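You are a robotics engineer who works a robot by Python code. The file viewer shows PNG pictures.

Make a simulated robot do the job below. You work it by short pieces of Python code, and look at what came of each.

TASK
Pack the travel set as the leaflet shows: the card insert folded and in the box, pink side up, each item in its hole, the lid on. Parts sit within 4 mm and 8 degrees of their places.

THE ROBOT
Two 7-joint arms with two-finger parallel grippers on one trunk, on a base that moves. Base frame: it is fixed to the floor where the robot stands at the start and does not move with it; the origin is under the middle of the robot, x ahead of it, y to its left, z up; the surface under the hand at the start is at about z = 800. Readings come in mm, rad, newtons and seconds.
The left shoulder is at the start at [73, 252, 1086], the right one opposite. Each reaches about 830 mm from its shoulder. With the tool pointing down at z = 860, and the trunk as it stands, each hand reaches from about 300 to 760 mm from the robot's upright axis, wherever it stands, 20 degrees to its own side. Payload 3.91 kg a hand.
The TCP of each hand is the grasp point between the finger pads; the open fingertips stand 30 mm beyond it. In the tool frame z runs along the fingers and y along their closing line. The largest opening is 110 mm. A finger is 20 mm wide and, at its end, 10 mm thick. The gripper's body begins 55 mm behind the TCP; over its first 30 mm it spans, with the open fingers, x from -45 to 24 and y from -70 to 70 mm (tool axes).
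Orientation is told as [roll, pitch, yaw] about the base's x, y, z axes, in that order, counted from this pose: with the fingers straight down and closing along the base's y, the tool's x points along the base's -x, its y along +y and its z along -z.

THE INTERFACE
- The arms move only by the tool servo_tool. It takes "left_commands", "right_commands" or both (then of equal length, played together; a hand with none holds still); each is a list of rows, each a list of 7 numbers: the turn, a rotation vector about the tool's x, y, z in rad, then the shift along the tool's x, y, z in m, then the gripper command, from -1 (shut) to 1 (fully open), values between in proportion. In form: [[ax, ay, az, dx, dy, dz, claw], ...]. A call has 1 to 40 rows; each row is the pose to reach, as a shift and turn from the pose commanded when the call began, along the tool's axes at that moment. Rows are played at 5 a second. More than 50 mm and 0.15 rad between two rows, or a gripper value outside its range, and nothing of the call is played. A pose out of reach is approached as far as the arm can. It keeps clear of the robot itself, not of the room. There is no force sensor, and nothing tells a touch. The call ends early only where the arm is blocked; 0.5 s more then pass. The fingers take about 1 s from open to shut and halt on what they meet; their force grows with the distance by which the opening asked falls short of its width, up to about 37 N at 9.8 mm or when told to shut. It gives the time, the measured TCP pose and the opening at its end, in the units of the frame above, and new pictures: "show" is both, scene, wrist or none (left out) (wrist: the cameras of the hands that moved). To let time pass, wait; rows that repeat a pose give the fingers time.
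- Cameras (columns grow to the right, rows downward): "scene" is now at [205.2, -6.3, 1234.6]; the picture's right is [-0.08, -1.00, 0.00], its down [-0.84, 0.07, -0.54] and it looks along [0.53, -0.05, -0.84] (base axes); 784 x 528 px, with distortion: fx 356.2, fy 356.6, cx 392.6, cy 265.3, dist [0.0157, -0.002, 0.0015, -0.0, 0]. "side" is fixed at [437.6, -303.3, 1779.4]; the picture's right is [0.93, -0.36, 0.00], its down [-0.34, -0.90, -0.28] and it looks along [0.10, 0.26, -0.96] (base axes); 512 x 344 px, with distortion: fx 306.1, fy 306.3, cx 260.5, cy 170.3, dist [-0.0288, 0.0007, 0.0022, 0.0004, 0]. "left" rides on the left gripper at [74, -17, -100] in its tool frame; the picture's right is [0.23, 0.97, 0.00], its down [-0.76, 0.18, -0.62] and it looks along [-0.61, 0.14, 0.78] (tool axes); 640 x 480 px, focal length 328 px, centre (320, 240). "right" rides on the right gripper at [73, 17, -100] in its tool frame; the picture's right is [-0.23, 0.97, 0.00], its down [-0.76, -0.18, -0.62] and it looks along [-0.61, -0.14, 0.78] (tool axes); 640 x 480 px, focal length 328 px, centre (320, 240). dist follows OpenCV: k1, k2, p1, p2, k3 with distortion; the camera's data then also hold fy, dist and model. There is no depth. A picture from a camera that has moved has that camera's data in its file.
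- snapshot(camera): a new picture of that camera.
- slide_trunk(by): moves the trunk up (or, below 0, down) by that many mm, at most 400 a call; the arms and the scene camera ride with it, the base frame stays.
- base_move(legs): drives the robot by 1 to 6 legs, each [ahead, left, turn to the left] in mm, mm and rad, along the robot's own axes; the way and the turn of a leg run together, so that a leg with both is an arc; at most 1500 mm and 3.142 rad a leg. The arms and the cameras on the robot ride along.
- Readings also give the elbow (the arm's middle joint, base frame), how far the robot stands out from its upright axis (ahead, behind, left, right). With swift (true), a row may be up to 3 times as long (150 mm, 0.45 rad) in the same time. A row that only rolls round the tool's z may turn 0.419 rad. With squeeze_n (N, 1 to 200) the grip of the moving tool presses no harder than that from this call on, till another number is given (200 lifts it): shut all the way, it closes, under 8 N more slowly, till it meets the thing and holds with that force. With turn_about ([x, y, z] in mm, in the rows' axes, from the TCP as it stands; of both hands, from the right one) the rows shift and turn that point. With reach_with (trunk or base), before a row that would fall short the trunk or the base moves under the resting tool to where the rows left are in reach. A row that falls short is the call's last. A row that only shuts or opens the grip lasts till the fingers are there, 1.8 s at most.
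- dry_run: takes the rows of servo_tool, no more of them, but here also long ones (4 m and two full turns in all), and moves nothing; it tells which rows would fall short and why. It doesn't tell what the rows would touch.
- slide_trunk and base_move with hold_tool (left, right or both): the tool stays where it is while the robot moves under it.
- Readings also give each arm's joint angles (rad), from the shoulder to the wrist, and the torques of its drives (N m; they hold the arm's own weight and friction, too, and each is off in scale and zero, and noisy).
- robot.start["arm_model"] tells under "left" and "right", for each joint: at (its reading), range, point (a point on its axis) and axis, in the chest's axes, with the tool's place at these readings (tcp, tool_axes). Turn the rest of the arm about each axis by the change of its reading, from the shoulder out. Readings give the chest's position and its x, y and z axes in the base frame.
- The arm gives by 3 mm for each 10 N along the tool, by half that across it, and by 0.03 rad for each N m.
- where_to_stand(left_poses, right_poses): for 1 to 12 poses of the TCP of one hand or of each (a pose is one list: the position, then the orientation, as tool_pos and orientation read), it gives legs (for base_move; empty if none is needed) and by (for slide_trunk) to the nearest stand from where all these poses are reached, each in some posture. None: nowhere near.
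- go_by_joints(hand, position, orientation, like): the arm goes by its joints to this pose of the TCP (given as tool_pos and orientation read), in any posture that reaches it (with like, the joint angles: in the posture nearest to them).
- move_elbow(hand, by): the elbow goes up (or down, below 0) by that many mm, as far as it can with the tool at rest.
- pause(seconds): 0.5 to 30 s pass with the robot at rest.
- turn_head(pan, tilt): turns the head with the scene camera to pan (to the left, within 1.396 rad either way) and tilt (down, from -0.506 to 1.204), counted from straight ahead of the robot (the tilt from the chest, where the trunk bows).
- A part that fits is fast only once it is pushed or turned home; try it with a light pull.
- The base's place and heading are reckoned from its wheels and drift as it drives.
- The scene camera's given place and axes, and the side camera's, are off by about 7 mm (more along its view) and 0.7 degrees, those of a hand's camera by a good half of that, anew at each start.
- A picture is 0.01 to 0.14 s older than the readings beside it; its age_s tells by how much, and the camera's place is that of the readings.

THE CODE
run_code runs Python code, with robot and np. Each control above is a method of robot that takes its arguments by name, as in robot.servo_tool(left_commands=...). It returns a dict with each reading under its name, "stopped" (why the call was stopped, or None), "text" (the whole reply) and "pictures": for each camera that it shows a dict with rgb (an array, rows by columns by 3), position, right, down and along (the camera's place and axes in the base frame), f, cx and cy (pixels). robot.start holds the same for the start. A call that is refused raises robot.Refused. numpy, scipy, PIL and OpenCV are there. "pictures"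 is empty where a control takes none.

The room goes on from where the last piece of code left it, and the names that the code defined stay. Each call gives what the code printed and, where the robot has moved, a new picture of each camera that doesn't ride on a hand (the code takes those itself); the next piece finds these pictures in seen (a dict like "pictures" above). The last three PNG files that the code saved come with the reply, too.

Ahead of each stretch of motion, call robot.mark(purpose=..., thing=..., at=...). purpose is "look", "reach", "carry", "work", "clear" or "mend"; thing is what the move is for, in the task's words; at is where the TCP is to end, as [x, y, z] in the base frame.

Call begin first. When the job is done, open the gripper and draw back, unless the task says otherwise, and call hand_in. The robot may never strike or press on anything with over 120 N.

Request:
begin()

```text
The code runs in /workdir/runs/start0.
t: 0.0
left_tool_pos: [321.7, 174.8, 1089.1]
left_orientation: [0.0, 0.0, -0.002]
left_width: 110.1
left_joint angles: [2.501, 0.796, -1.274, 2.276, 2.171, -1.805, 1.595]
left_joint torques: [7.62, -0.44, 4.42, -5.56, 0.08, -0.05, 0.07]
left_elbow: [303.0, 472.2, 1190.0]
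right_tool_pos: [398.8, -162.8, 1079.8]
right_orientation: [0.001, 0.0, 0.001]
right_width: 109.8
right_joint angles: [2.213, 0.654, -1.086, 2.046, -1.218, 2.011, -1.651]
right_joint torques: [15.17, 0.18, 7.53, -1.41, -0.14, 0.11, -0.01]
right_elbow: [349.8, -434.8, 1129.4]
trunk travel left (down, up): [-350.0, 164.0]
robot x, y, heading: [4.1, -0.0, 0.003]
stands out: [451.0, 306.0, 541.0, 508.0]
chest position: [56.3, -0.5, 1096.5]
chest axes: [[0.8595, 0.0, -0.5112], [0.0, 1.0, 0.0], [0.5112, 0.0, 0.8595]]
head pan, tilt: [-0.086, 1.007]
at 0 s; pictures: scene, side
```

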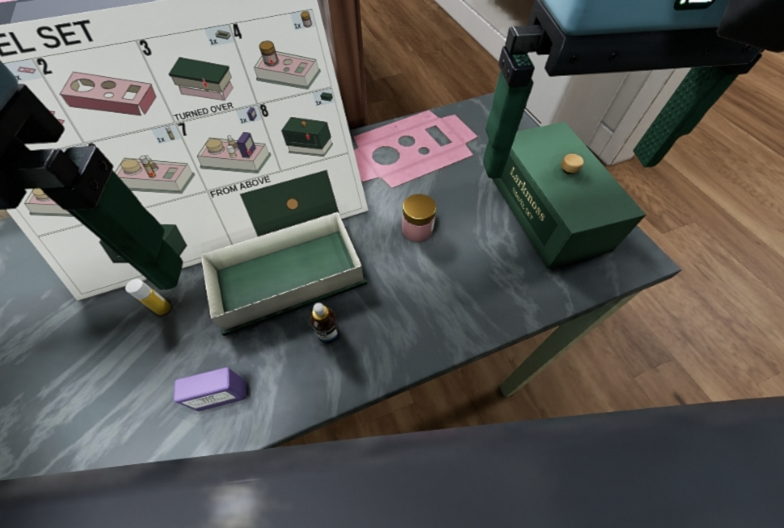

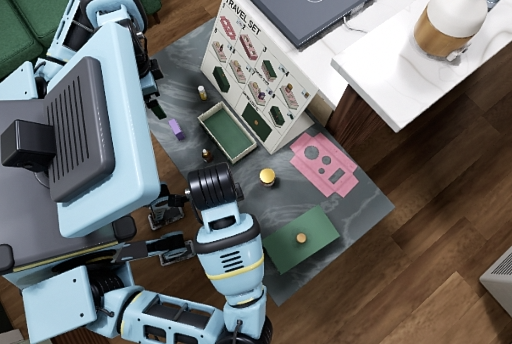

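```python
from PIL import Image
import cv2, json
print(robot.start.keys())
for k,v in robot.start.items():
    if k not in('pictures','text'): print(k, v)
def save(p,name,scale=1,box=None):
    im=Image.fromarray(p['rgb'])
    if box: im=im.crop(box)
    if scale!=1: im=im.resize((int(im.width*scale),int(im.height*scale)),Image.LANCZOS)
    im.save(name)
P0={}
for c in ['scene','left','right','side']:
    r=robot.snapshot(camera=c)
    P0[c]=r['pictures'][c]
    print(c,{k:v for k,v in P0[c].items() if k!='rgb'})
save(P0['left'],'l.png',1.5);save(P0['right'],'r.png',1.5);save(P0['scene'],'s.png',3,(0,0,400,340))
```

```text
dict_keys(['stopped', 'text', 't', 'left_tool_pos', 'left_orientation', 'left_width', 'left_joint angles', 'left_joint torques', 'left_elbow', 'right_tool_pos', 'right_orientation', 'right_width', 'right_joint angles', 'right_joint torques', 'right_elbow', 'trunk travel left (down, up)', 'robot x, y, heading', 'stands out', 'chest position', 'chest axes', 'head pan, tilt', 'pictures', 'arm_model'])
stopped None
t 0.0
left_tool_pos [321.7, 174.8, 1089.1]
left_orientation [0.0, 0.0, -0.002]
left_width 110.1
left_joint angles [2.501, 0.796, -1.274, 2.276, 2.171, -1.805, 1.595]
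left_joint torques [7.62, -0.44, 4.42, -5.56, 0.08, -0.05, 0.07]
left_elbow [303.0, 472.2, 1190.0]
right_tool_pos [398.8, -162.8, 1079.8]
right_orientation [0.001, 0.0, 0.001]
right_width 109.8
right_joint angles [2.213, 0.654, -1.086, 2.046, -1.218, 2.011, -1.651]
right_joint torques [15.17, 0.18, 7.53, -1.41, -0.14, 0.11, -0.01]
right_elbow [349.8, -434.8, 1129.4]
trunk travel left (down, up) [-350.0, 164.0]
robot x, y, heading [4.1, -0.0, 0.003]
stands out [451.0, 306.0, 541.0, 508.0]
chest position [56.3, -0.5, 1096.5]
chest axes [[0.8595, 0.0, -0.5112], [0.0, 1.0, 0.0], [0.5112, 0.0, 0.8595]]
head pan, tilt [-0.086, 1.007]
arm_model {'left': {'at': [2.50036, 0.79622, -1.27357, 2.27539, 2.17032, -1.80415, 1.59506], 'range': [[-1.15192, 2.96706], [-0.40143, 2.56563], [-2.56563, 2.56563], [0.03491, 2.51327], [-2.86234, 2.86234], [-2.00713, 2.00713], [-3.00197, 3.00197]], 'point': [[20.0, 182.0, 0.0], [20.0, 252.0, 0.0], [61.8, 323.4, 56.0], [164.5, 469.8, 208.2], [163.8, 377.5, 253.5], [134.9, 174.4, 292.7], [163.0, 174.3, 245.5]], 'axis': [[0.0, -1.0, 0.0], [-0.8013, 0.0, 0.5982], [-0.4184, -0.7147, -0.5605], [0.8914, -0.2049, -0.4042], [0.1384, 0.9724, -0.1877], [-0.8593, 0.0237, -0.5109], [-0.5111, 0.0007, 0.8595]], 'slides': [False, False, False, False, False, False, False], 'tcp': [232.0, 174.2, 129.4], 'tool_axes': [[-0.8595, -0.0006, -0.5111], [-0.0002, 1.0, -0.001], [0.5111, -0.0007, -0.8595]]}, 'right': {'at': [2.21273, 0.65502, -1.0849, 2.04587, -1.21824, 2.00992, -1.65038], 'range': [[-1.15192, 2.96706], [-0.40143, 2.56563], [-2.56563, 2.56563], [0.03491, 2.51327], [-2.86234, 2.86234], [-2.00713, 2.00713], [-3.00197, 3.00197]], 'point': [[20.0, -182.0, 0.0], [20.0, -252.0, 0.0], [83.4, -312.8, 47.4], [235.9, -433.7, 178.9], [239.7, -351.7, 240.7], [207.1, -163.2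, 324.7], [235.3, -163.2, 277.5]], 'axis': [[0.0, -1.0, 0.0], [0.5988, 0.0, -0.8009], [0.6351, -0.6092, 0.4748], [-0.7574, -0.3704, 0.5378], [-0.1556, 0.9022, 0.4022], [-0.8567, 0.0795, -0.5097], [0.5113, 0.0001, -0.8594]], 'slides': [False, False, False, False, False, False, False], 'tcp': [304.3, -163.2, 161.4], 'tool_axes': [[-0.8594, 0.0001, -0.5113], [0.0, 1.0, 0.0001], [0.5113, 0.0001, -0.8594]]}}
scene {'position': array([ 205.2,   -6.3, 1234.6]), 'right': array([-0.0849, -0.9964,  0.    ]), 'down': array([-0.8418,  0.0718, -0.535 ]), 'along': array([ 0.533 , -0.0454, -0.8449]), 'f': 356.2, 'cx': 392.6, 'cy': 265.3, 'fy': 356.6, 'dist': array([ 0.0157, -0.002 ,  0.0015, -0.    ,  0.    ]), 'model': 'radial', 'age_s': 0.051}
left {'position': array([ 249. ,  156.8, 1190.2]), 'right': array([-0.2286,  0.9735, -0.0014]), 'down': array([0.7621, 0.1798, 0.6221]), 'along': array([ 0.6058,  0.1412, -0.7829]), 'f': 328.1, 'cx': 320.0, 'cy': 240.0, 'age_s': 0.036}
right {'position': array([ 326.7, -146.4, 1178.6]), 'right': array([ 2.282e-01,  9.736e-01, -7.000e-04]), 'down': array([ 0.7616, -0.178 ,  0.6231]), 'along': array([ 0.6066, -0.1428, -0.7821]), 'f': 328.1, 'cx': 320.0, 'cy': 240.0, 'age_s': 0.047}
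side {'position': array([ 437.6, -303.3, 1779.4]), 'right': array([ 0.9343, -0.3566,  0.    ]), 'down': array([-0.3428, -0.8982, -0.2752]), 'along': array([ 0.0981,  0.2571, -0.9614]), 'f': 306.1, 'cx': 260.5, 'cy': 170.3, 'fy': 306.3, 'dist': array([-0.0288,  0.0007,  0.0022,  0.0004,  0.    ]), 'model': 'radial', 'age_s': 0.046}
at 0 s; pictures: l.png, r.png, s.png
```

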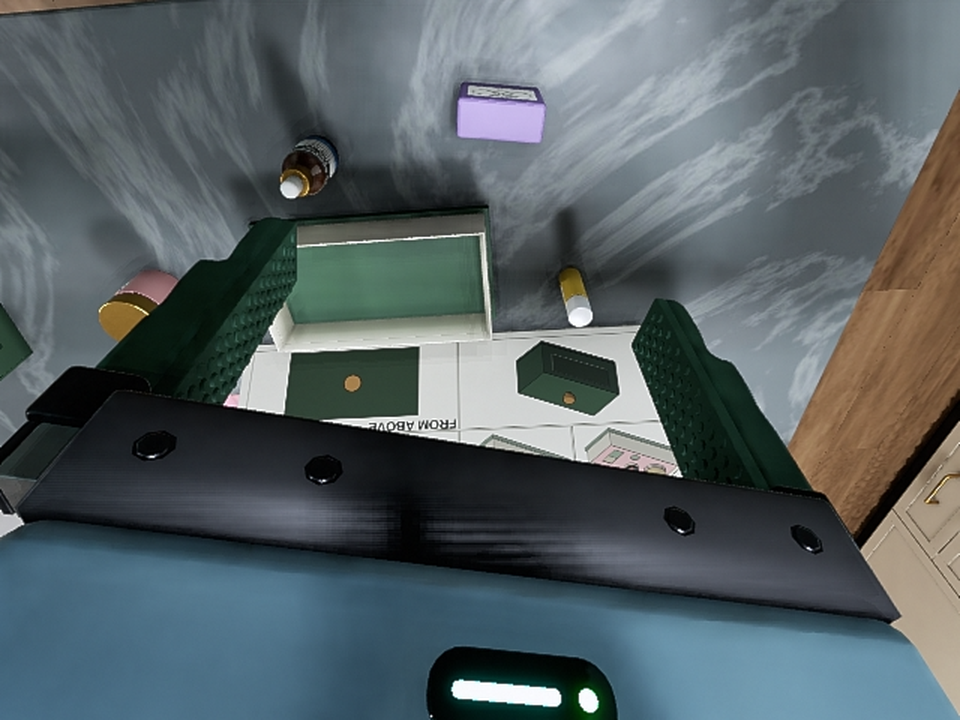

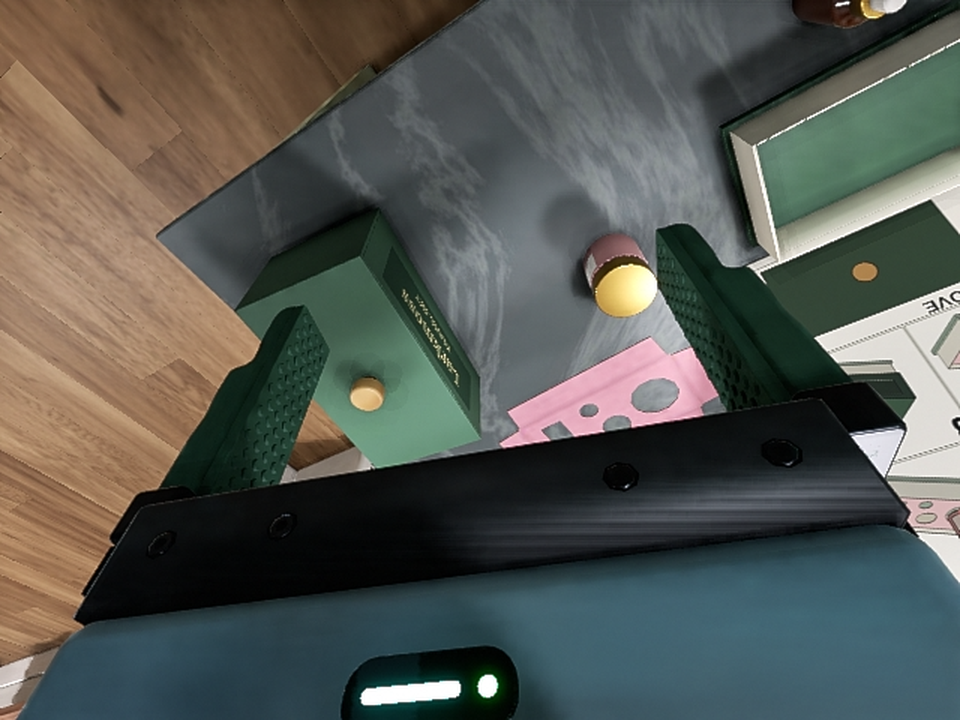

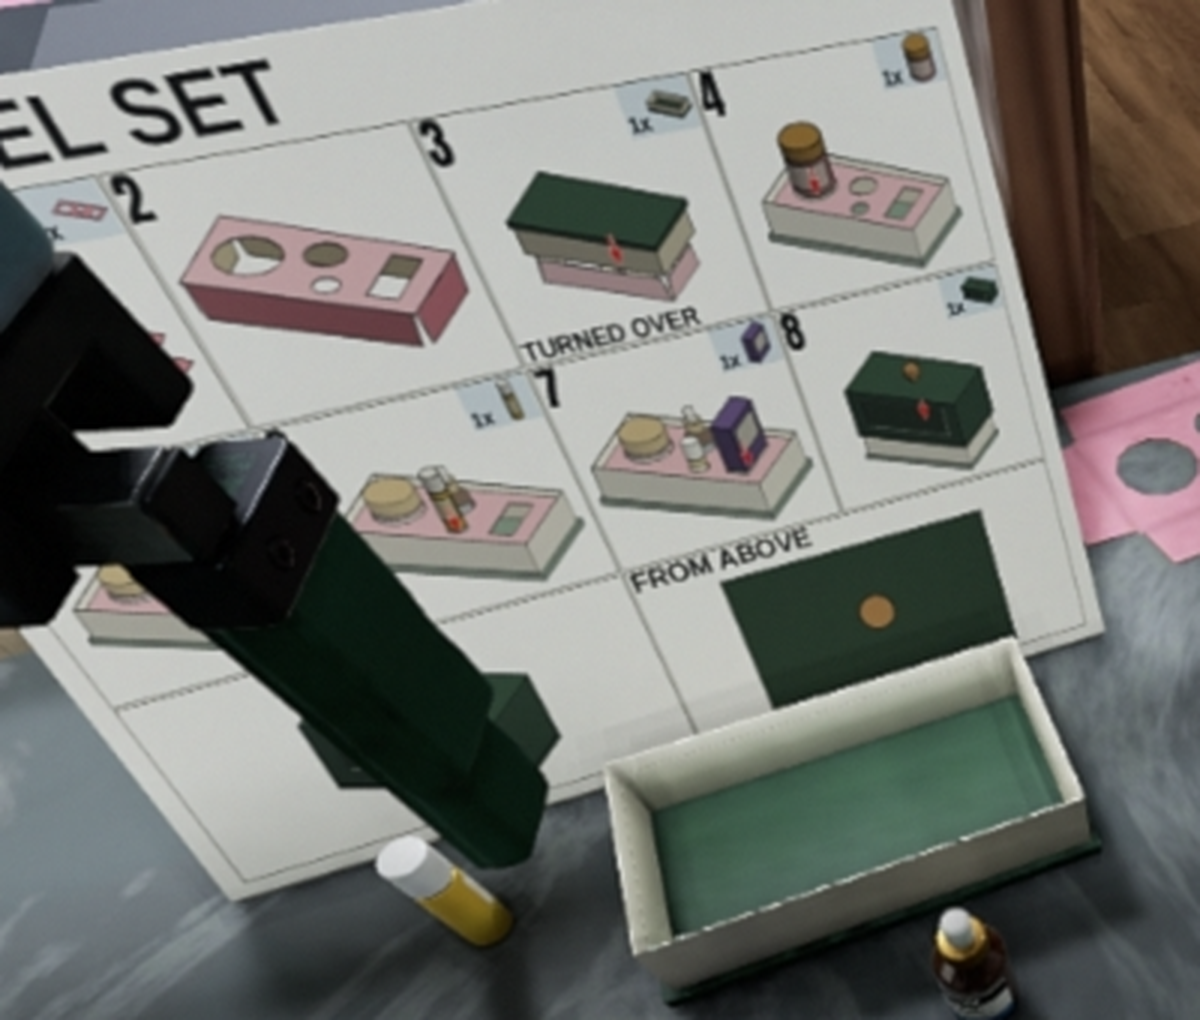

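```python
save(P0['side'],'a.png',6,(190,0,380,210));save(P0['scene'],'b.png',6,(330,90,520,260));save(P0['right'],'c.png',5,(310,130,520,320))
```

```text
at 0 s; pictures: a.png, b.png, c.png
```

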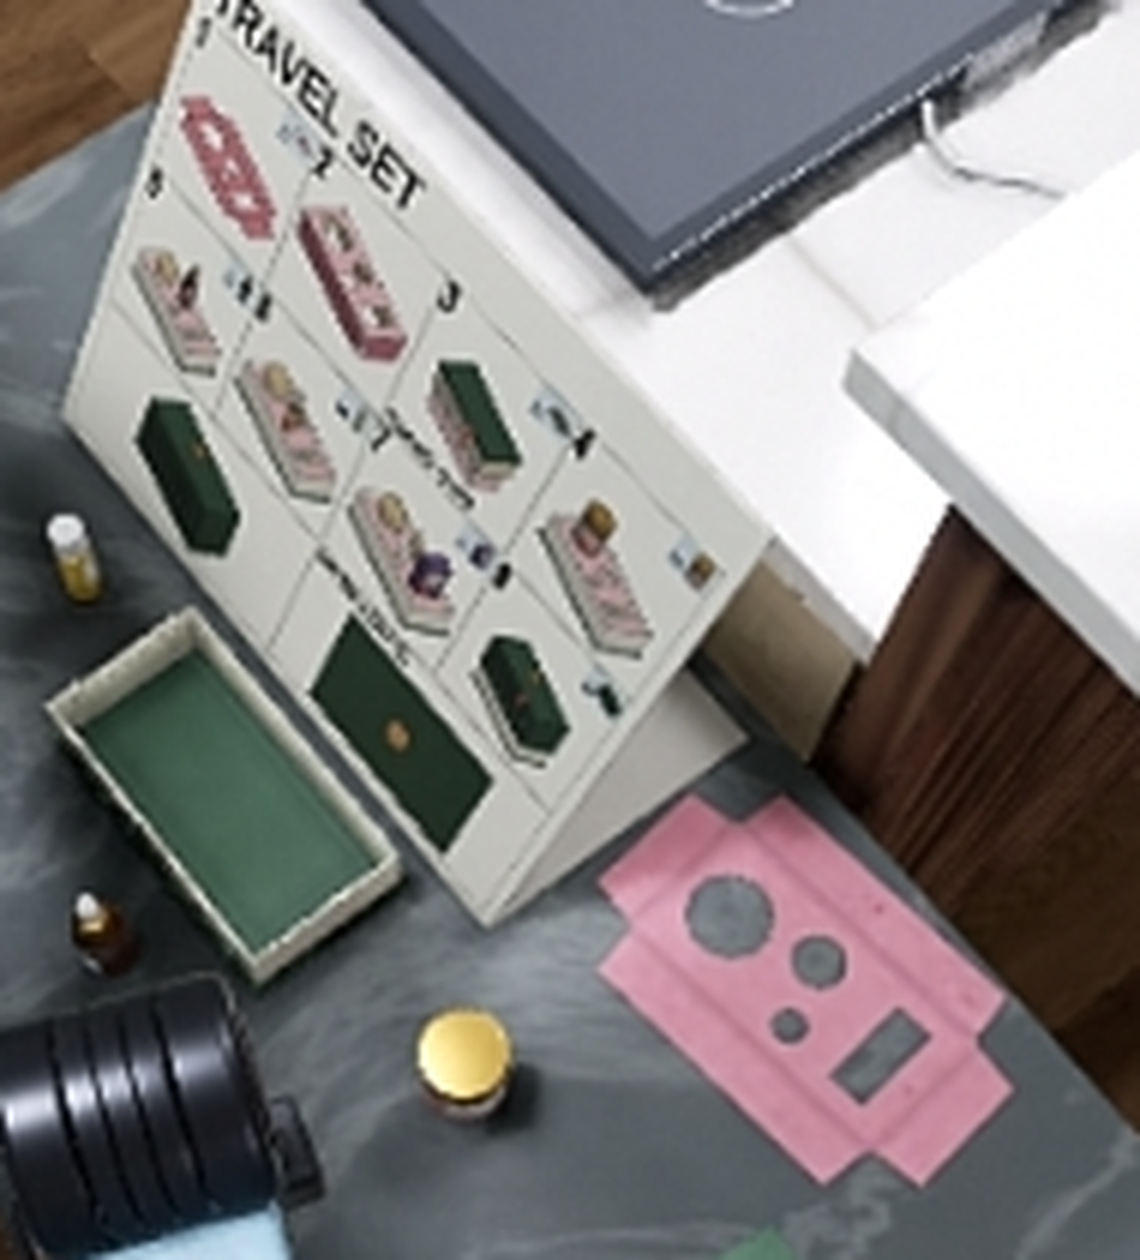

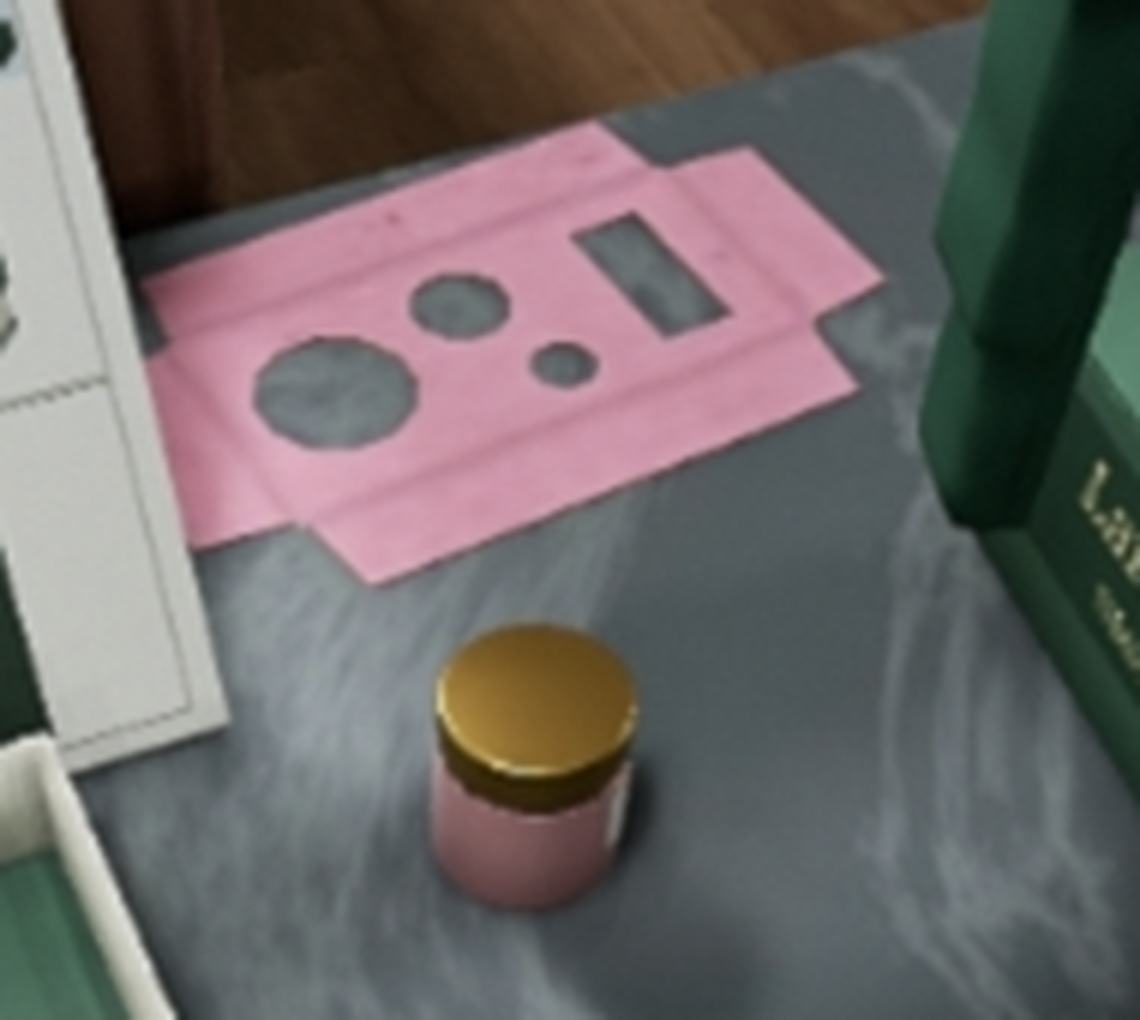

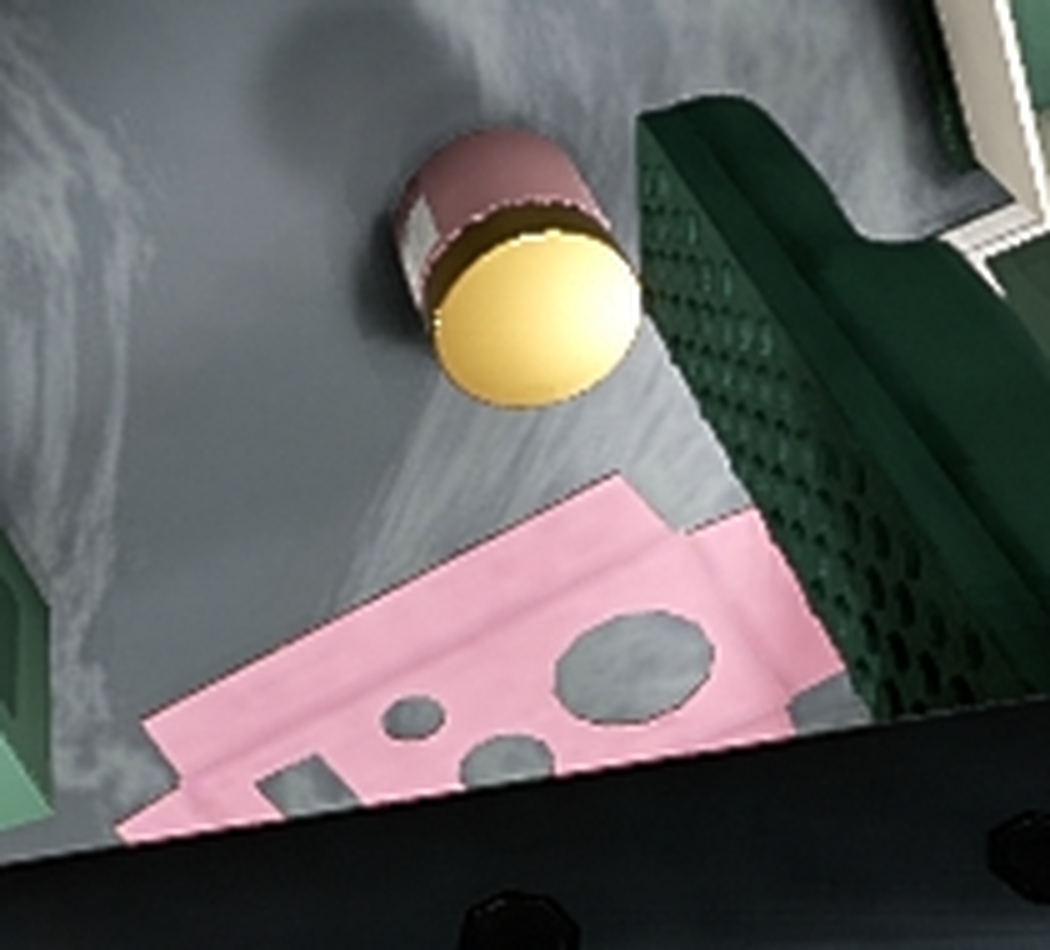

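```python
from scipy.spatial.transform import Rotation as Rot
from scipy.optimize import least_squares
np.set_printoptions(precision=1,suppress=True,linewidth=150)
def Kof(p): return np.array([[p['f'],0,p['cx']],[0,p.get('fy',p['f']),p['cy']],[0,0,1.]])
def ray(p,uv):
    d=np.array(p.get('dist',np.zeros(5)),float)
    xy=cv2.undistortPoints(np.array([[uv]],float),Kof(p),d)[0,0]
    v=xy[0]*np.array(p['right'])+xy[1]*np.array(p['down'])+np.array(p['along'])
    return np.array(p['position'],float),v/np.linalg.norm(v)
def onz(p,uv,z):
    o,v=ray(p,uv); return o+v*(z-o[2])/v[2]
def proj(p,X):
    X=np.atleast_2d(np.array(X,float))-np.array(p['position'])
    C=np.c_[X@np.array(p['right']),X@np.array(p['down']),X@np.array(p['along'])]
    uv,_=cv2.projectPoints(C,np.zeros(3),np.zeros(3),Kof(p),np.array(p.get('dist',np.zeros(5)),float))
    return uv[:,0]
def tri(obs):
    A=np.zeros((3,3));b=np.zeros(3);rs=[ray(p,uv) for p,uv in obs]
    for o,v in rs:
        M=np.eye(3)-np.outer(v,v);A+=M;b+=M@o
    X=np.linalg.solve(A,b)
    return X,[round(float(np.linalg.norm(np.cross(X-o,v))),1) for o,v in rs]
def zc(box,s): return lambda u,v:(box[0]+(u+.5)/s-.5,box[1]+(v+.5)/s-.5)
A=zc((190,0),6);B=zc((330,90),6);C=zc((310,130),5)
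S,Sd,L,R=P0['scene'],P0['side'],P0['left'],P0['right']
pts={'nearflap_L':[(Sd,A(597,968)),(S,B(372,586)),(R,C(619,471))],
'nearflap_R':[(Sd,A(823,1187)),(S,B(861,387)),(R,C(139,720))],
'cornerNL':[(Sd,A(630,928)),(S,B(303,524)),(R,C(684,533))],
'cornerNR':[(Sd,A(868,1152)),(S,B(815,320)),(R,C(180,782))],
'Rflap_N':[(Sd,A(920,1188)),(S,B(886,278)),(R,C(114,828))],
'Rflap_F':[(Sd,A(1015,1087)),(S,B(752,146))],
'cornerFR':[(Sd,A(978,1040)),(S,B(664,168))],
'farflap_R':[(Sd,A(1007,997)),(S,B(597,119))],
'farflap_L':[(Sd,A(783,795)),(S,B(143,283))],
'big':[(Sd,A(729,915)),(S,B(335,392)),(R,C(634,667))],
'small':[(Sd,A(790,1026)),(S,B(564,364)),(R,C(414,718))],
'mid':[(Sd,A(819,961)),(S,B(460,306))],
'jartop':[(Sd,A(464,1053)),(S,B(536,698)),(R,C(537,320))]}
for k,o in pts.items():
    X,e=tri(o);print(k,X,e,[onz(p,uv,800)[:2] for p,uv in o])
save(S,'a.png',5,(110,200,380,430));save(L,'b.png',3,(50,30,440,260));save(S,'c.png',5,(480,100,700,300))
```

```text
nearflap_L [641.8 -44.1 787.7] [2.3, 3.6, 5.3] [array([638.9, -45. ]), array([633.7, -41.1]), array([628.4, -52.1])]
nearflap_R [ 710.2 -202.2  788. ] [0.9, 5.9, 5.3] [array([ 706. , -203.6]), array([ 702.6, -193.8]), array([ 693.9, -204.1])]
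cornerNL [669.2 -26.6 787.1] [1.0, 3.7, 3.7] [array([665.3, -29.7]), array([659.6, -23.5]), array([655.5, -34. ])]
cornerNR [ 741.1 -193.7  789.1] [0.8, 5.7, 5.4] [array([ 736.9, -194.7]), array([ 733.7, -186. ]), array([ 725.1, -196.4])]
Rflap_N [ 760.3 -221.2  787.7] [1.4, 6.3, 5.1] [array([ 755. , -222.9]), array([ 751.3, -211.8]), array([ 742.2, -222.4])]
Rflap_F [ 833.2 -187.5  789.9] [2.0, 2.0] [array([ 828.1, -190.5]), array([ 820.6, -182. ])]
cornerFR [ 825.6 -156.1  789.2] [1.4, 1.4] [array([ 820.7, -158.9]), array([ 811.6, -151.4])]
farflap_R [ 852.3 -138.2  789.7] [2.5, 2.5] [array([ 846.7, -142.2]), array([ 839.3, -133.3])]
farflap_L [783.8  18.8 787.7] [1.2, 1.2] [array([779.1,  13.6]), array([768.7,  19.2])]
big [725.4 -40.3 785.7] [1.7, 4.4, 5.4] [array([720.6, -42.5]), array([714. , -36.7]), array([706.5, -49. ])]
small [ 730.9 -112.6  786.7] [1.1, 4.9, 5.1] [array([ 726.2, -114.4]), array([ 720.5, -106.6]), array([ 713.1, -118. ])]
mid [761.3 -81.4 789.5] [1.9, 1.9] [array([757. , -85.5]), array([749.6, -78.1])]
jartop [547.2 -76.5 843.3] [1.7, 3.6, 4.6] [array([551.5, -64.4]), array([588.7, -81.6]), array([573. , -72.4])]
at 0 s; pictures: a.png, b.png, c.png
```

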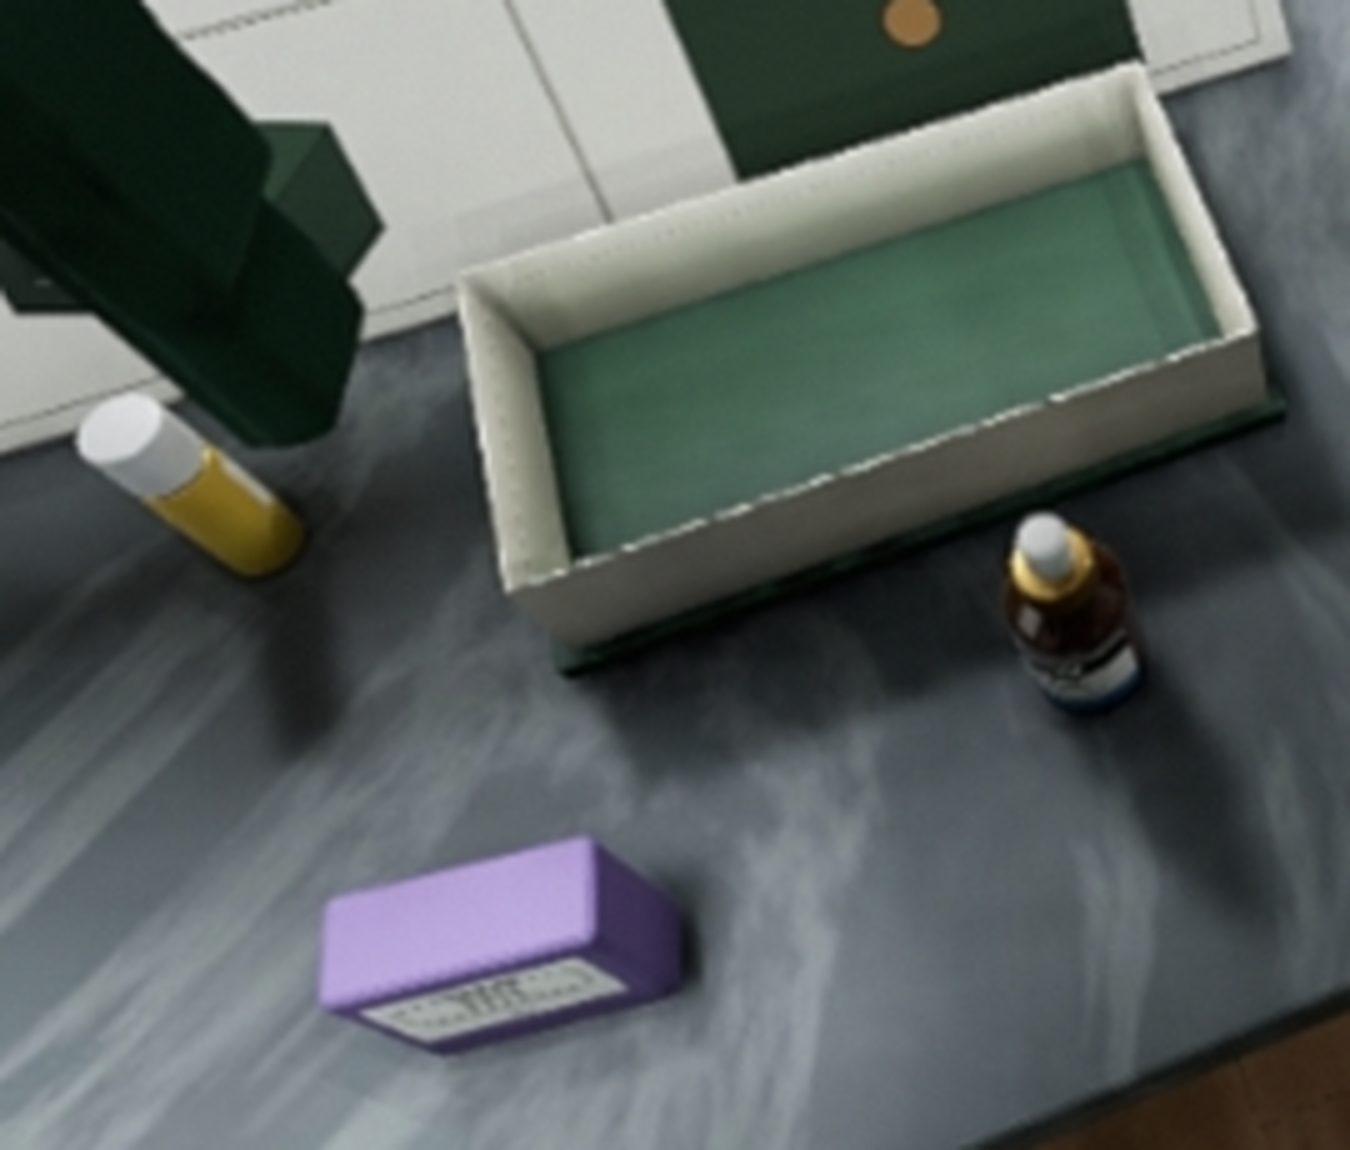

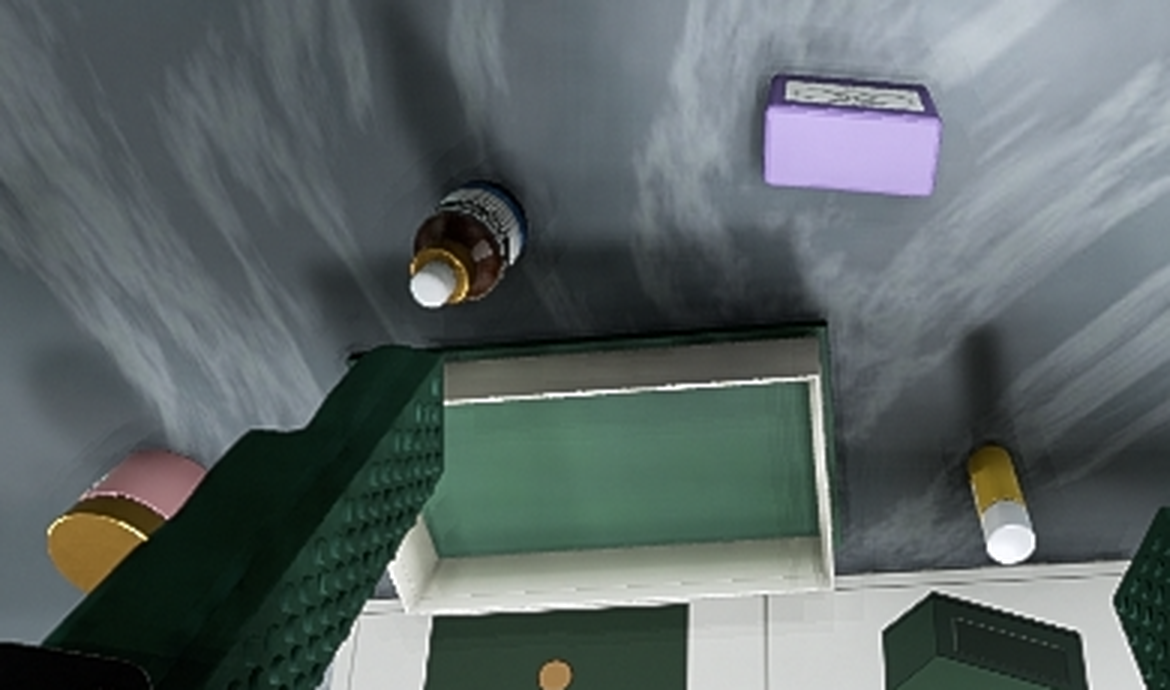

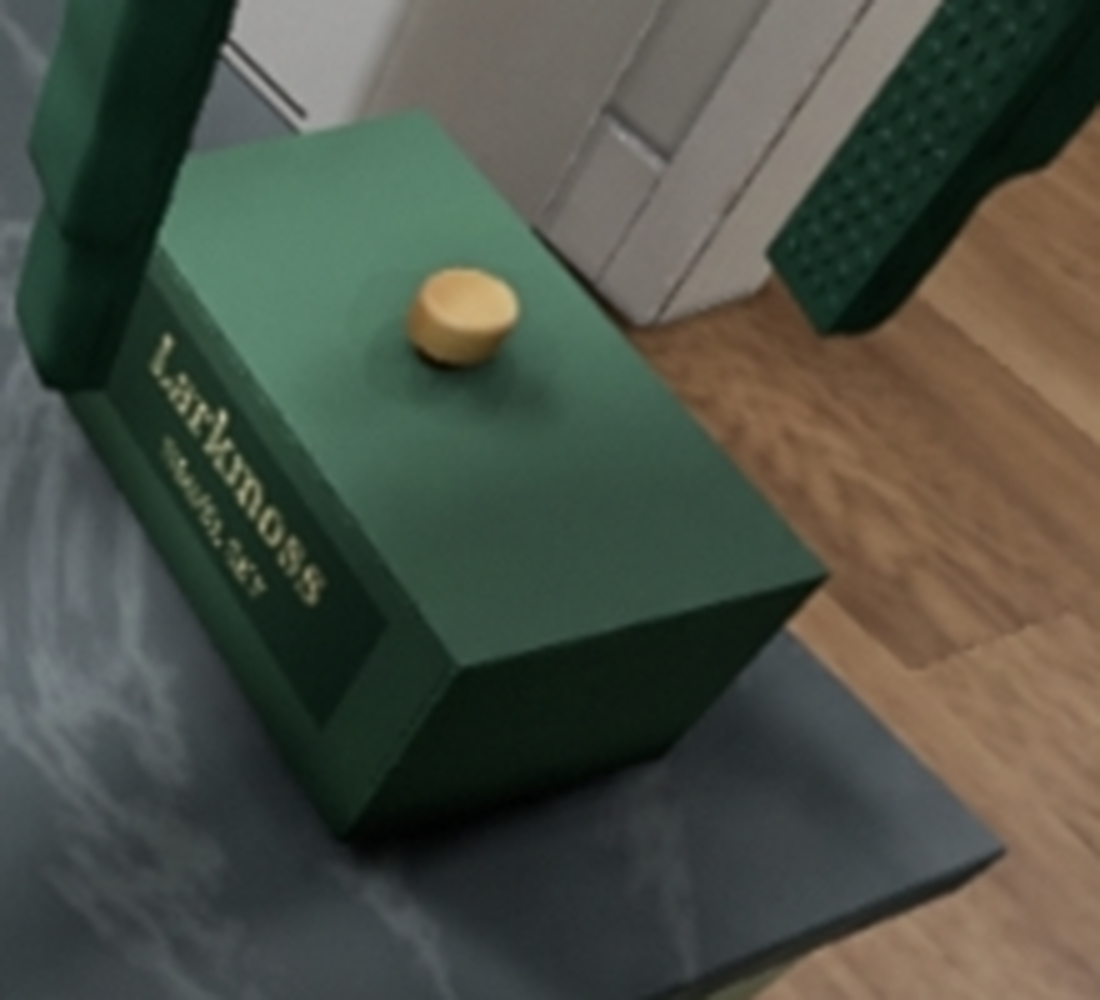

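```python
save(Sd,'a.png',8,(150,70,300,200));save(Sd,'b.png',7,(240,150,410,320));save(R,'c.png',2.5,(80,0,640,340))
```

```text
at 0 s; pictures: a.png, b.png, c.png
```

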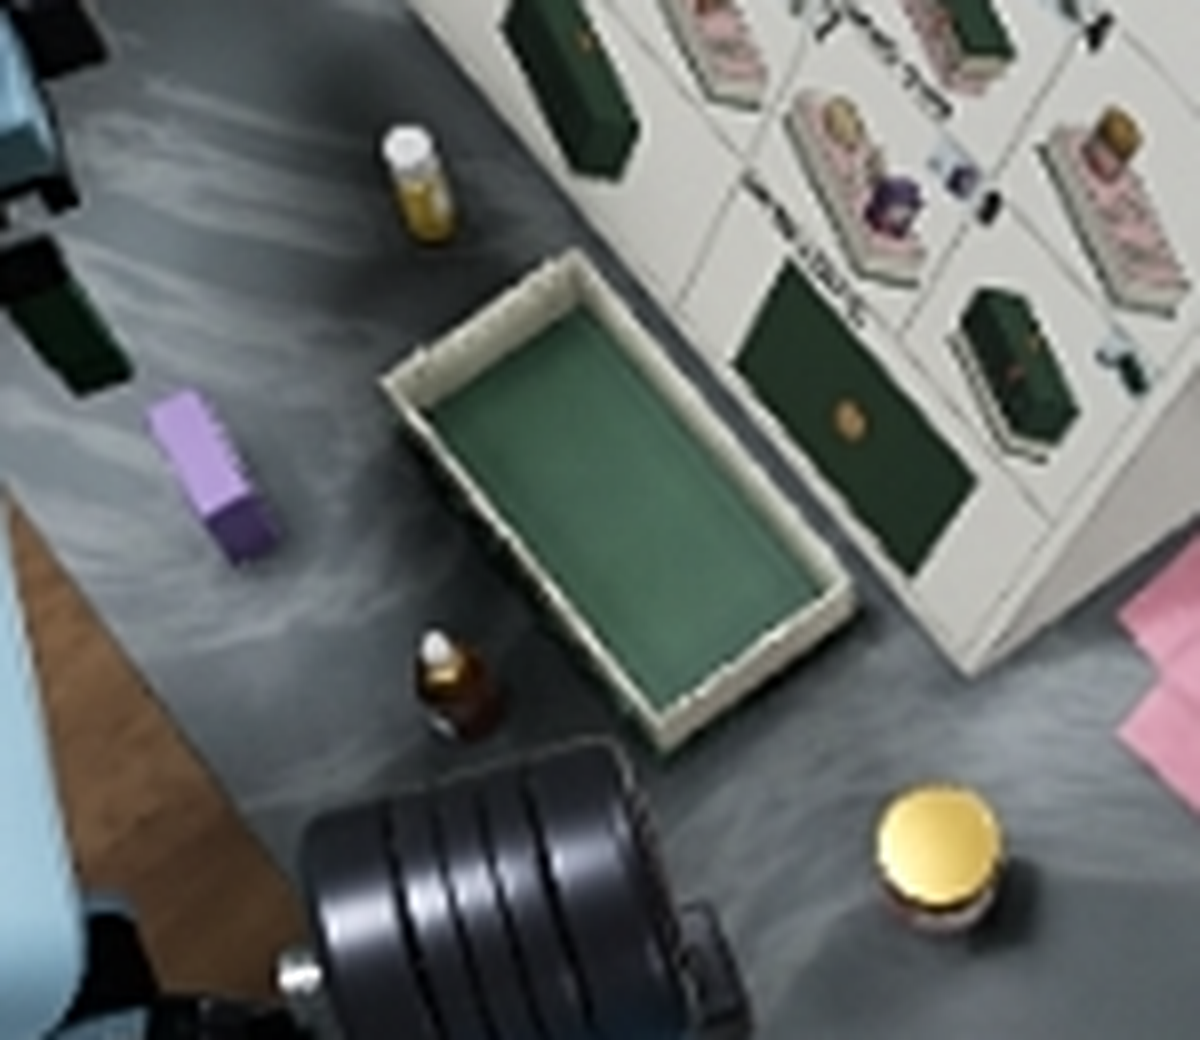

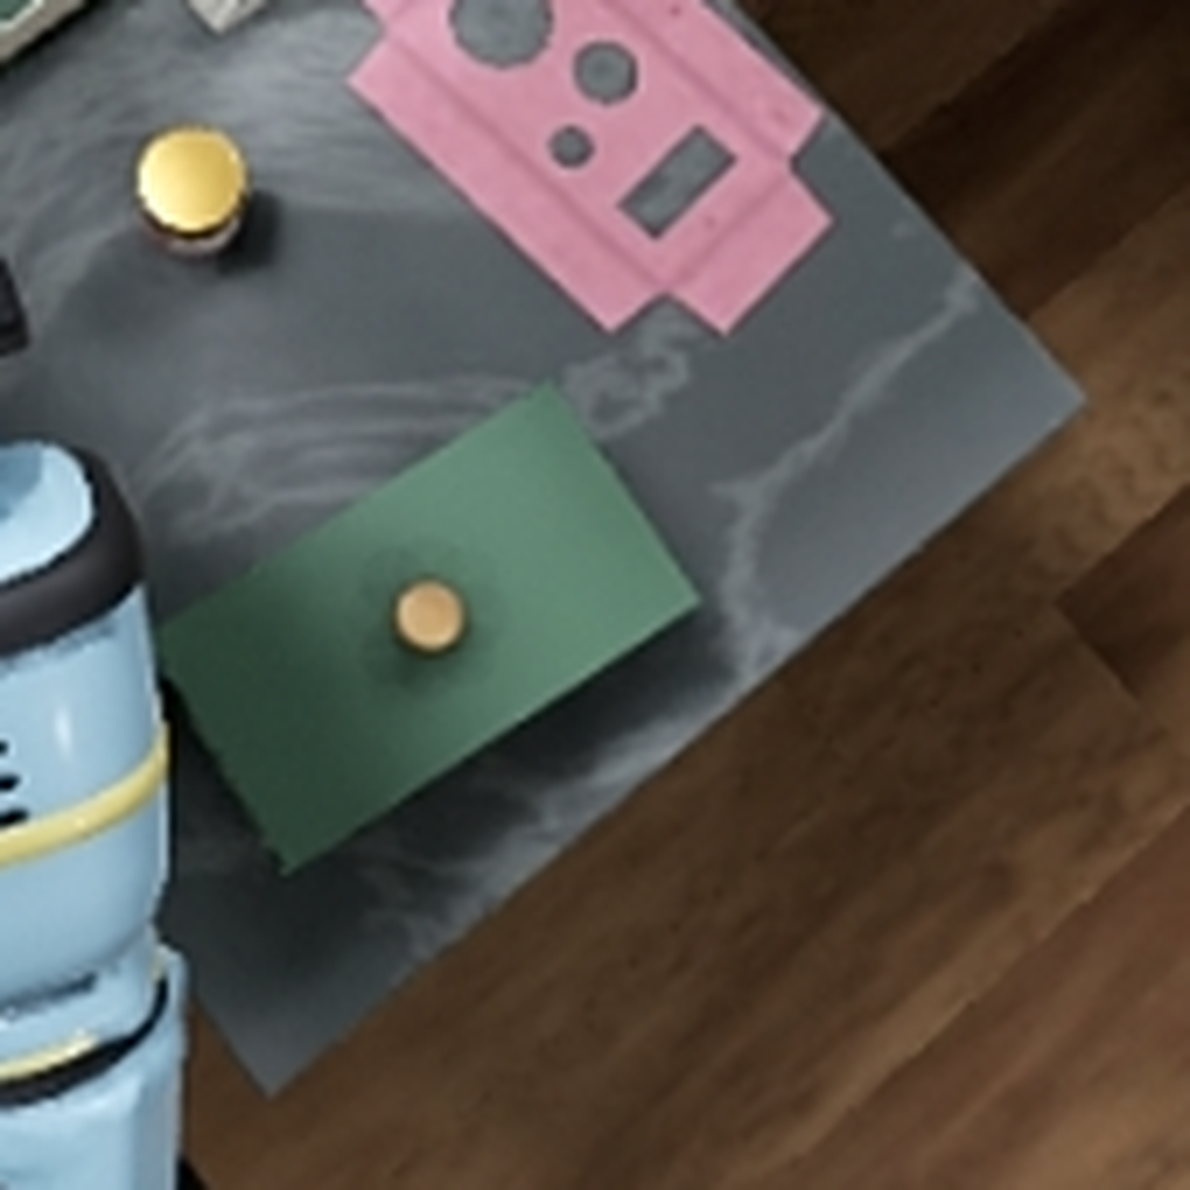

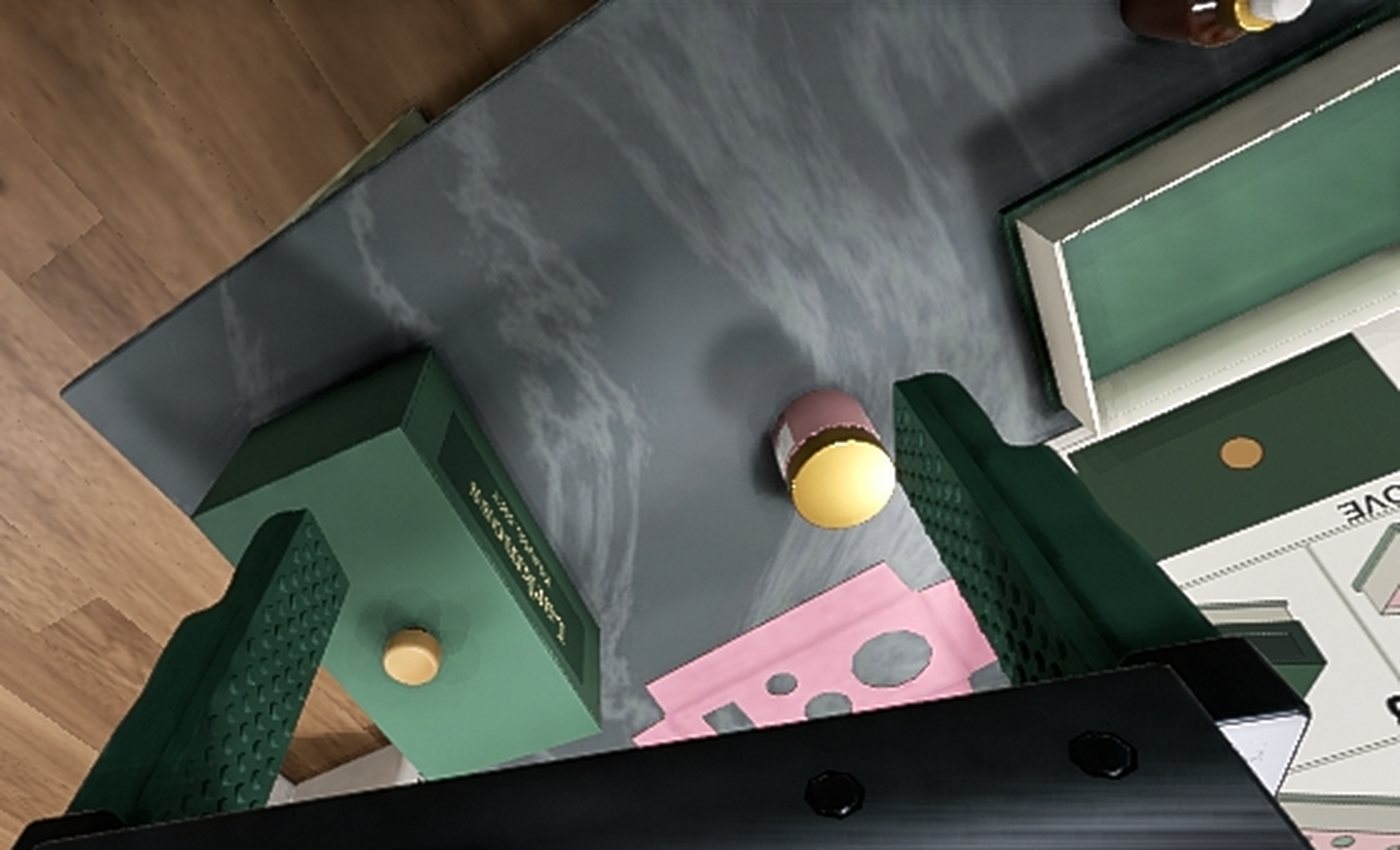

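```python
D=zc((110,200),5);E=zc((50,30),3);F=zc((480,100),5);G=zc((150,70),8);H=zc((240,150),7);I=zc((80,0),2.5)
obs={}
nm={id(S):'S',id(Sd):'Sd',id(L):'L',id(R):'R'}
for k,o in pts.items(): obs[k]=[(nm[id(p)],uv) for p,uv in o]
obs['jartop'].append(('Sd',H(191,178)))
obs.update({
'box_NL':[('S',D(510,593)),('L',E(819,377)),('Sd',G(381,381))],
'box_FL':[('S',D(459,277)),('L',E(833,588)),('Sd',G(575,250))],
'box_FR':[('S',D(1140,62)),('L',E(410,613)),('Sd',G(851,580)),('R',I(1096,432))],
'box_NR':[('S',D(1256,327)),('Sd',G(661,726)),('R',I(1056,244))],
'boxb_NL':[('S',D(563,672)),('L',E(827,321))],
'boxb_NR':[('S',D(1286,412)),('R',I(1001,212)),('L',E(348,356))],
'boxfloor_FL':[('S',D(539,350)),('L',E(818,535)),('Sd',G(580,303))],
'boxfloor_FR':[('S',D(1142,160)),('L',E(438,558))],
'tubetop':[('S',D(120,430)),('L',E(1011,543)),('Sd',G(408,146))],
'droptop':[('S',D(1042,535)),('L',E(431,288)),('Sd',G(433,645))],
'soapNL':[('S',D(320,1003)),('L',E(942,119)),('Sd',G(146,411))],
'soapNR':[('S',D(596,940)),('L',E(765,109)),('Sd',G(203,518))],
'soapFR':[('S',D(591,836)),('L',E(764,184)),('Sd',G(251,494))],
'soapFL':[('S',D(326,903)),('L',E(934,196)),('Sd',G(191,388))],
'leaf_R':[('S',B(230,722)),('Sd',G(970,678))],
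'knob':[('S',F(468,300)),('Sd',H(430,615)),('R',I(412,663))],
'lid_NL':[('S',F(458,668)),('R',I(402,426))],
'lid_NR':[('S',F(829,574)),('Sd',H(285,877)),('R',I(193,517))],
'lid_FR':[('S',F(421,109)),('Sd',H(701,601))],
'lid_FL':[('Sd',H(549,380)),('R',I(601,731))],
'lidb_NL':[('S',F(343,838)),('R',I(431,347))],
'lidb_NR':[('S',F(661,757)),('R',I(252,428))],
'table_NR':[('S',F(1004,849)),('Sd',H(272,1099)),('R',I(61,395))],
'leafknob':[('S',D(912,20)),('L',E(555,676)),('Sd',G(850,421)),('R',I(1242,452))],
})
cams={'S':S,'Sd':Sd,'L':L,'R':R}
def adj(p,d):
    q=dict(p);Rm=Rot.from_rotvec(d[3:]).as_matrix()
    q['position']=np.array(p['position'])+d[:3]
    for k in('right','down','along'): q[k]=Rm@np.array(p[k])
    return q
keys=list(obs);cn=list(cams)
X0=np.array([tri([(cams[c],uv) for c,uv in obs[k]])[0] for k in keys])
flat=[i for i,k in enumerate(keys) if k in pts and k!='jartop' or k in('table_NR','leaf_R','lidb_NL','lidb_NR')]
def res(x):
    ds=x[:24].reshape(4,6);X=x[25:].reshape(-1,3);cc={c:adj(cams[c],ds[i]) for i,c in enumerate(cn)}
    r=[]
    for i,k in enumerate(keys):
        for c,uv in obs[k]: r+=list((proj(cc[c],X[i])[0]-uv)/0.5)
    for i,c in enumerate(cn):
        s=1 if c in('S','Sd') else .55
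        r+=list(ds[i,:3]/(5*s))+list(ds[i,3:]/(0.008*s))
    r+=list((X[flat,2]-x[24])/0.7)
    return np.array(r)
sol=least_squares(res,np.r_[np.zeros(24),790,X0.ravel()],loss='soft_l1',x_scale='jac')
ds=sol.x[:24].reshape(4,6);X=sol.x[25:].reshape(-1,3)
print(ds*[1,1,1,57.3,57.3,57.3],sol.x[24],np.sqrt(np.mean(sol.fun**2)))
W=dict(zip(keys,X))
CC={c:adj(cams[c],ds[i]) for i,c in enumerate(cn)}
for k in keys: print(k,W[k],[round(float(np.linalg.norm(proj(CC[c],W[k])[0]-uv)),1) for c,uv in obs[k]])
```

```text
[[-1.5 -0.5  2.1 -0.2  0.2 -0.6]
 [ 5.2 -0.6 -3.3 -0.2  0.1  0.1]
 [-0.3  0.9 -1.7 -0.1  0.   0. ]
 [-0.4 -0.5  2.1  0.  -0.3  0. ]] 787.9999144095307 0.555150667129577
nearflap_L [642.2 -48.2 788. ] [0.4, 0.1, 0.1]
nearflap_R [ 711.  -206.3  788. ] [0.1, 0.4, 0.2]
cornerNL [669.6 -30.1 788.1] [0.4, 0.3, 0.5]
cornerNR [ 743.  -198.2  788.2] [0.5, 0.2, 0.1]
Rflap_N [ 761.  -225.4  788.1] [0.4, 0.3, 0.1]
Rflap_F [ 832.8 -194.6  788. ] [0.5, 0.2]
cornerFR [ 824.5 -163.2  787.9] [0.6, 0.3]
farflap_R [ 852.  -144.9  788. ] [0.1, 0.1]
farflap_L [782.1  12.3 787.8] [0.4, 0.3]
big [724.3 -44.7 787.9] [0.2, 0.1, 0.2]
small [ 730.7 -116.7  788. ] [0.0, 0.1, 0.1]
mid [761.1 -87.5 787.9] [0.1, 0.1]
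jartop [548.8 -79.8 842. ] [0.1, 0.1, 0.2, 0.2]
box_NL [403.  196.3 829.6] [0.3, 0.3, 0.3]
box_FL [499.  225.9 830.1] [0.2, 0.2, 0.1]
box_FR [557.3  40.3 829.8] [0.7, 0.4, 0.4, 1.7]
box_NR [460.7  10.3 832.8] [0.2, 0.7, 0.2]
boxb_NL [396.8 198.2 789.5] [0.9, 0.6]
boxb_NR [457.3   4.5 790.5] [0.3, 0.1, 0.4]
boxfloor_FL [495.  217.9 796.3] [0.3, 0.2, 0.3]
boxfloor_FR [547.6  43.8 797.9] [0.4, 0.3]
tubetop [446.3 287.6 850.1] [0.3, 0.2, 0.2]
droptop [388.2  60.7 863.8] [0.6, 0.4, 0.5]
soapNL [305.3 213.  841.2] [0.7, 0.7, 0.4]
soapNR [314.4 157.7 841.8] [1.1, 0.4, 0.4]
soapFR [336.2 161.8 842.2] [0.5, 0.3, 0.4]
soapFL [327.7 217.8 839.5] [0.1, 0.2, 0.3]
leaf_R [594.5  -4.5 788.2] [0.2, 0.5]
knob [ 567.4 -295.4  894. ] [0.2, 0.2, 0.1]
lid_NL [ 459.4 -262.1  871.5] [0.2, 0.2]
lid_NR [ 478.2 -367.5  874.7] [0.1, 1.1, 0.3]
lid_FR [ 677.4 -329.9  873.2] [0.1, 0.2]
lid_FL [ 654.9 -223.3  874.9] [0.1, 0.0]
lidb_NL [ 458.9 -263.5  788.1] [0.4, 0.3]
lidb_NR [ 478.8 -369.9  788. ] [0.3, 0.3]
table_NR [ 439.5 -456.4  787.6] [0.6, 0.5, 0.1]
leafknob [580.8 108.2 830.9] [0.1, 0.2, 0.1, 0.3]
at 0 s; pictures: none, as the robot has not moved
```

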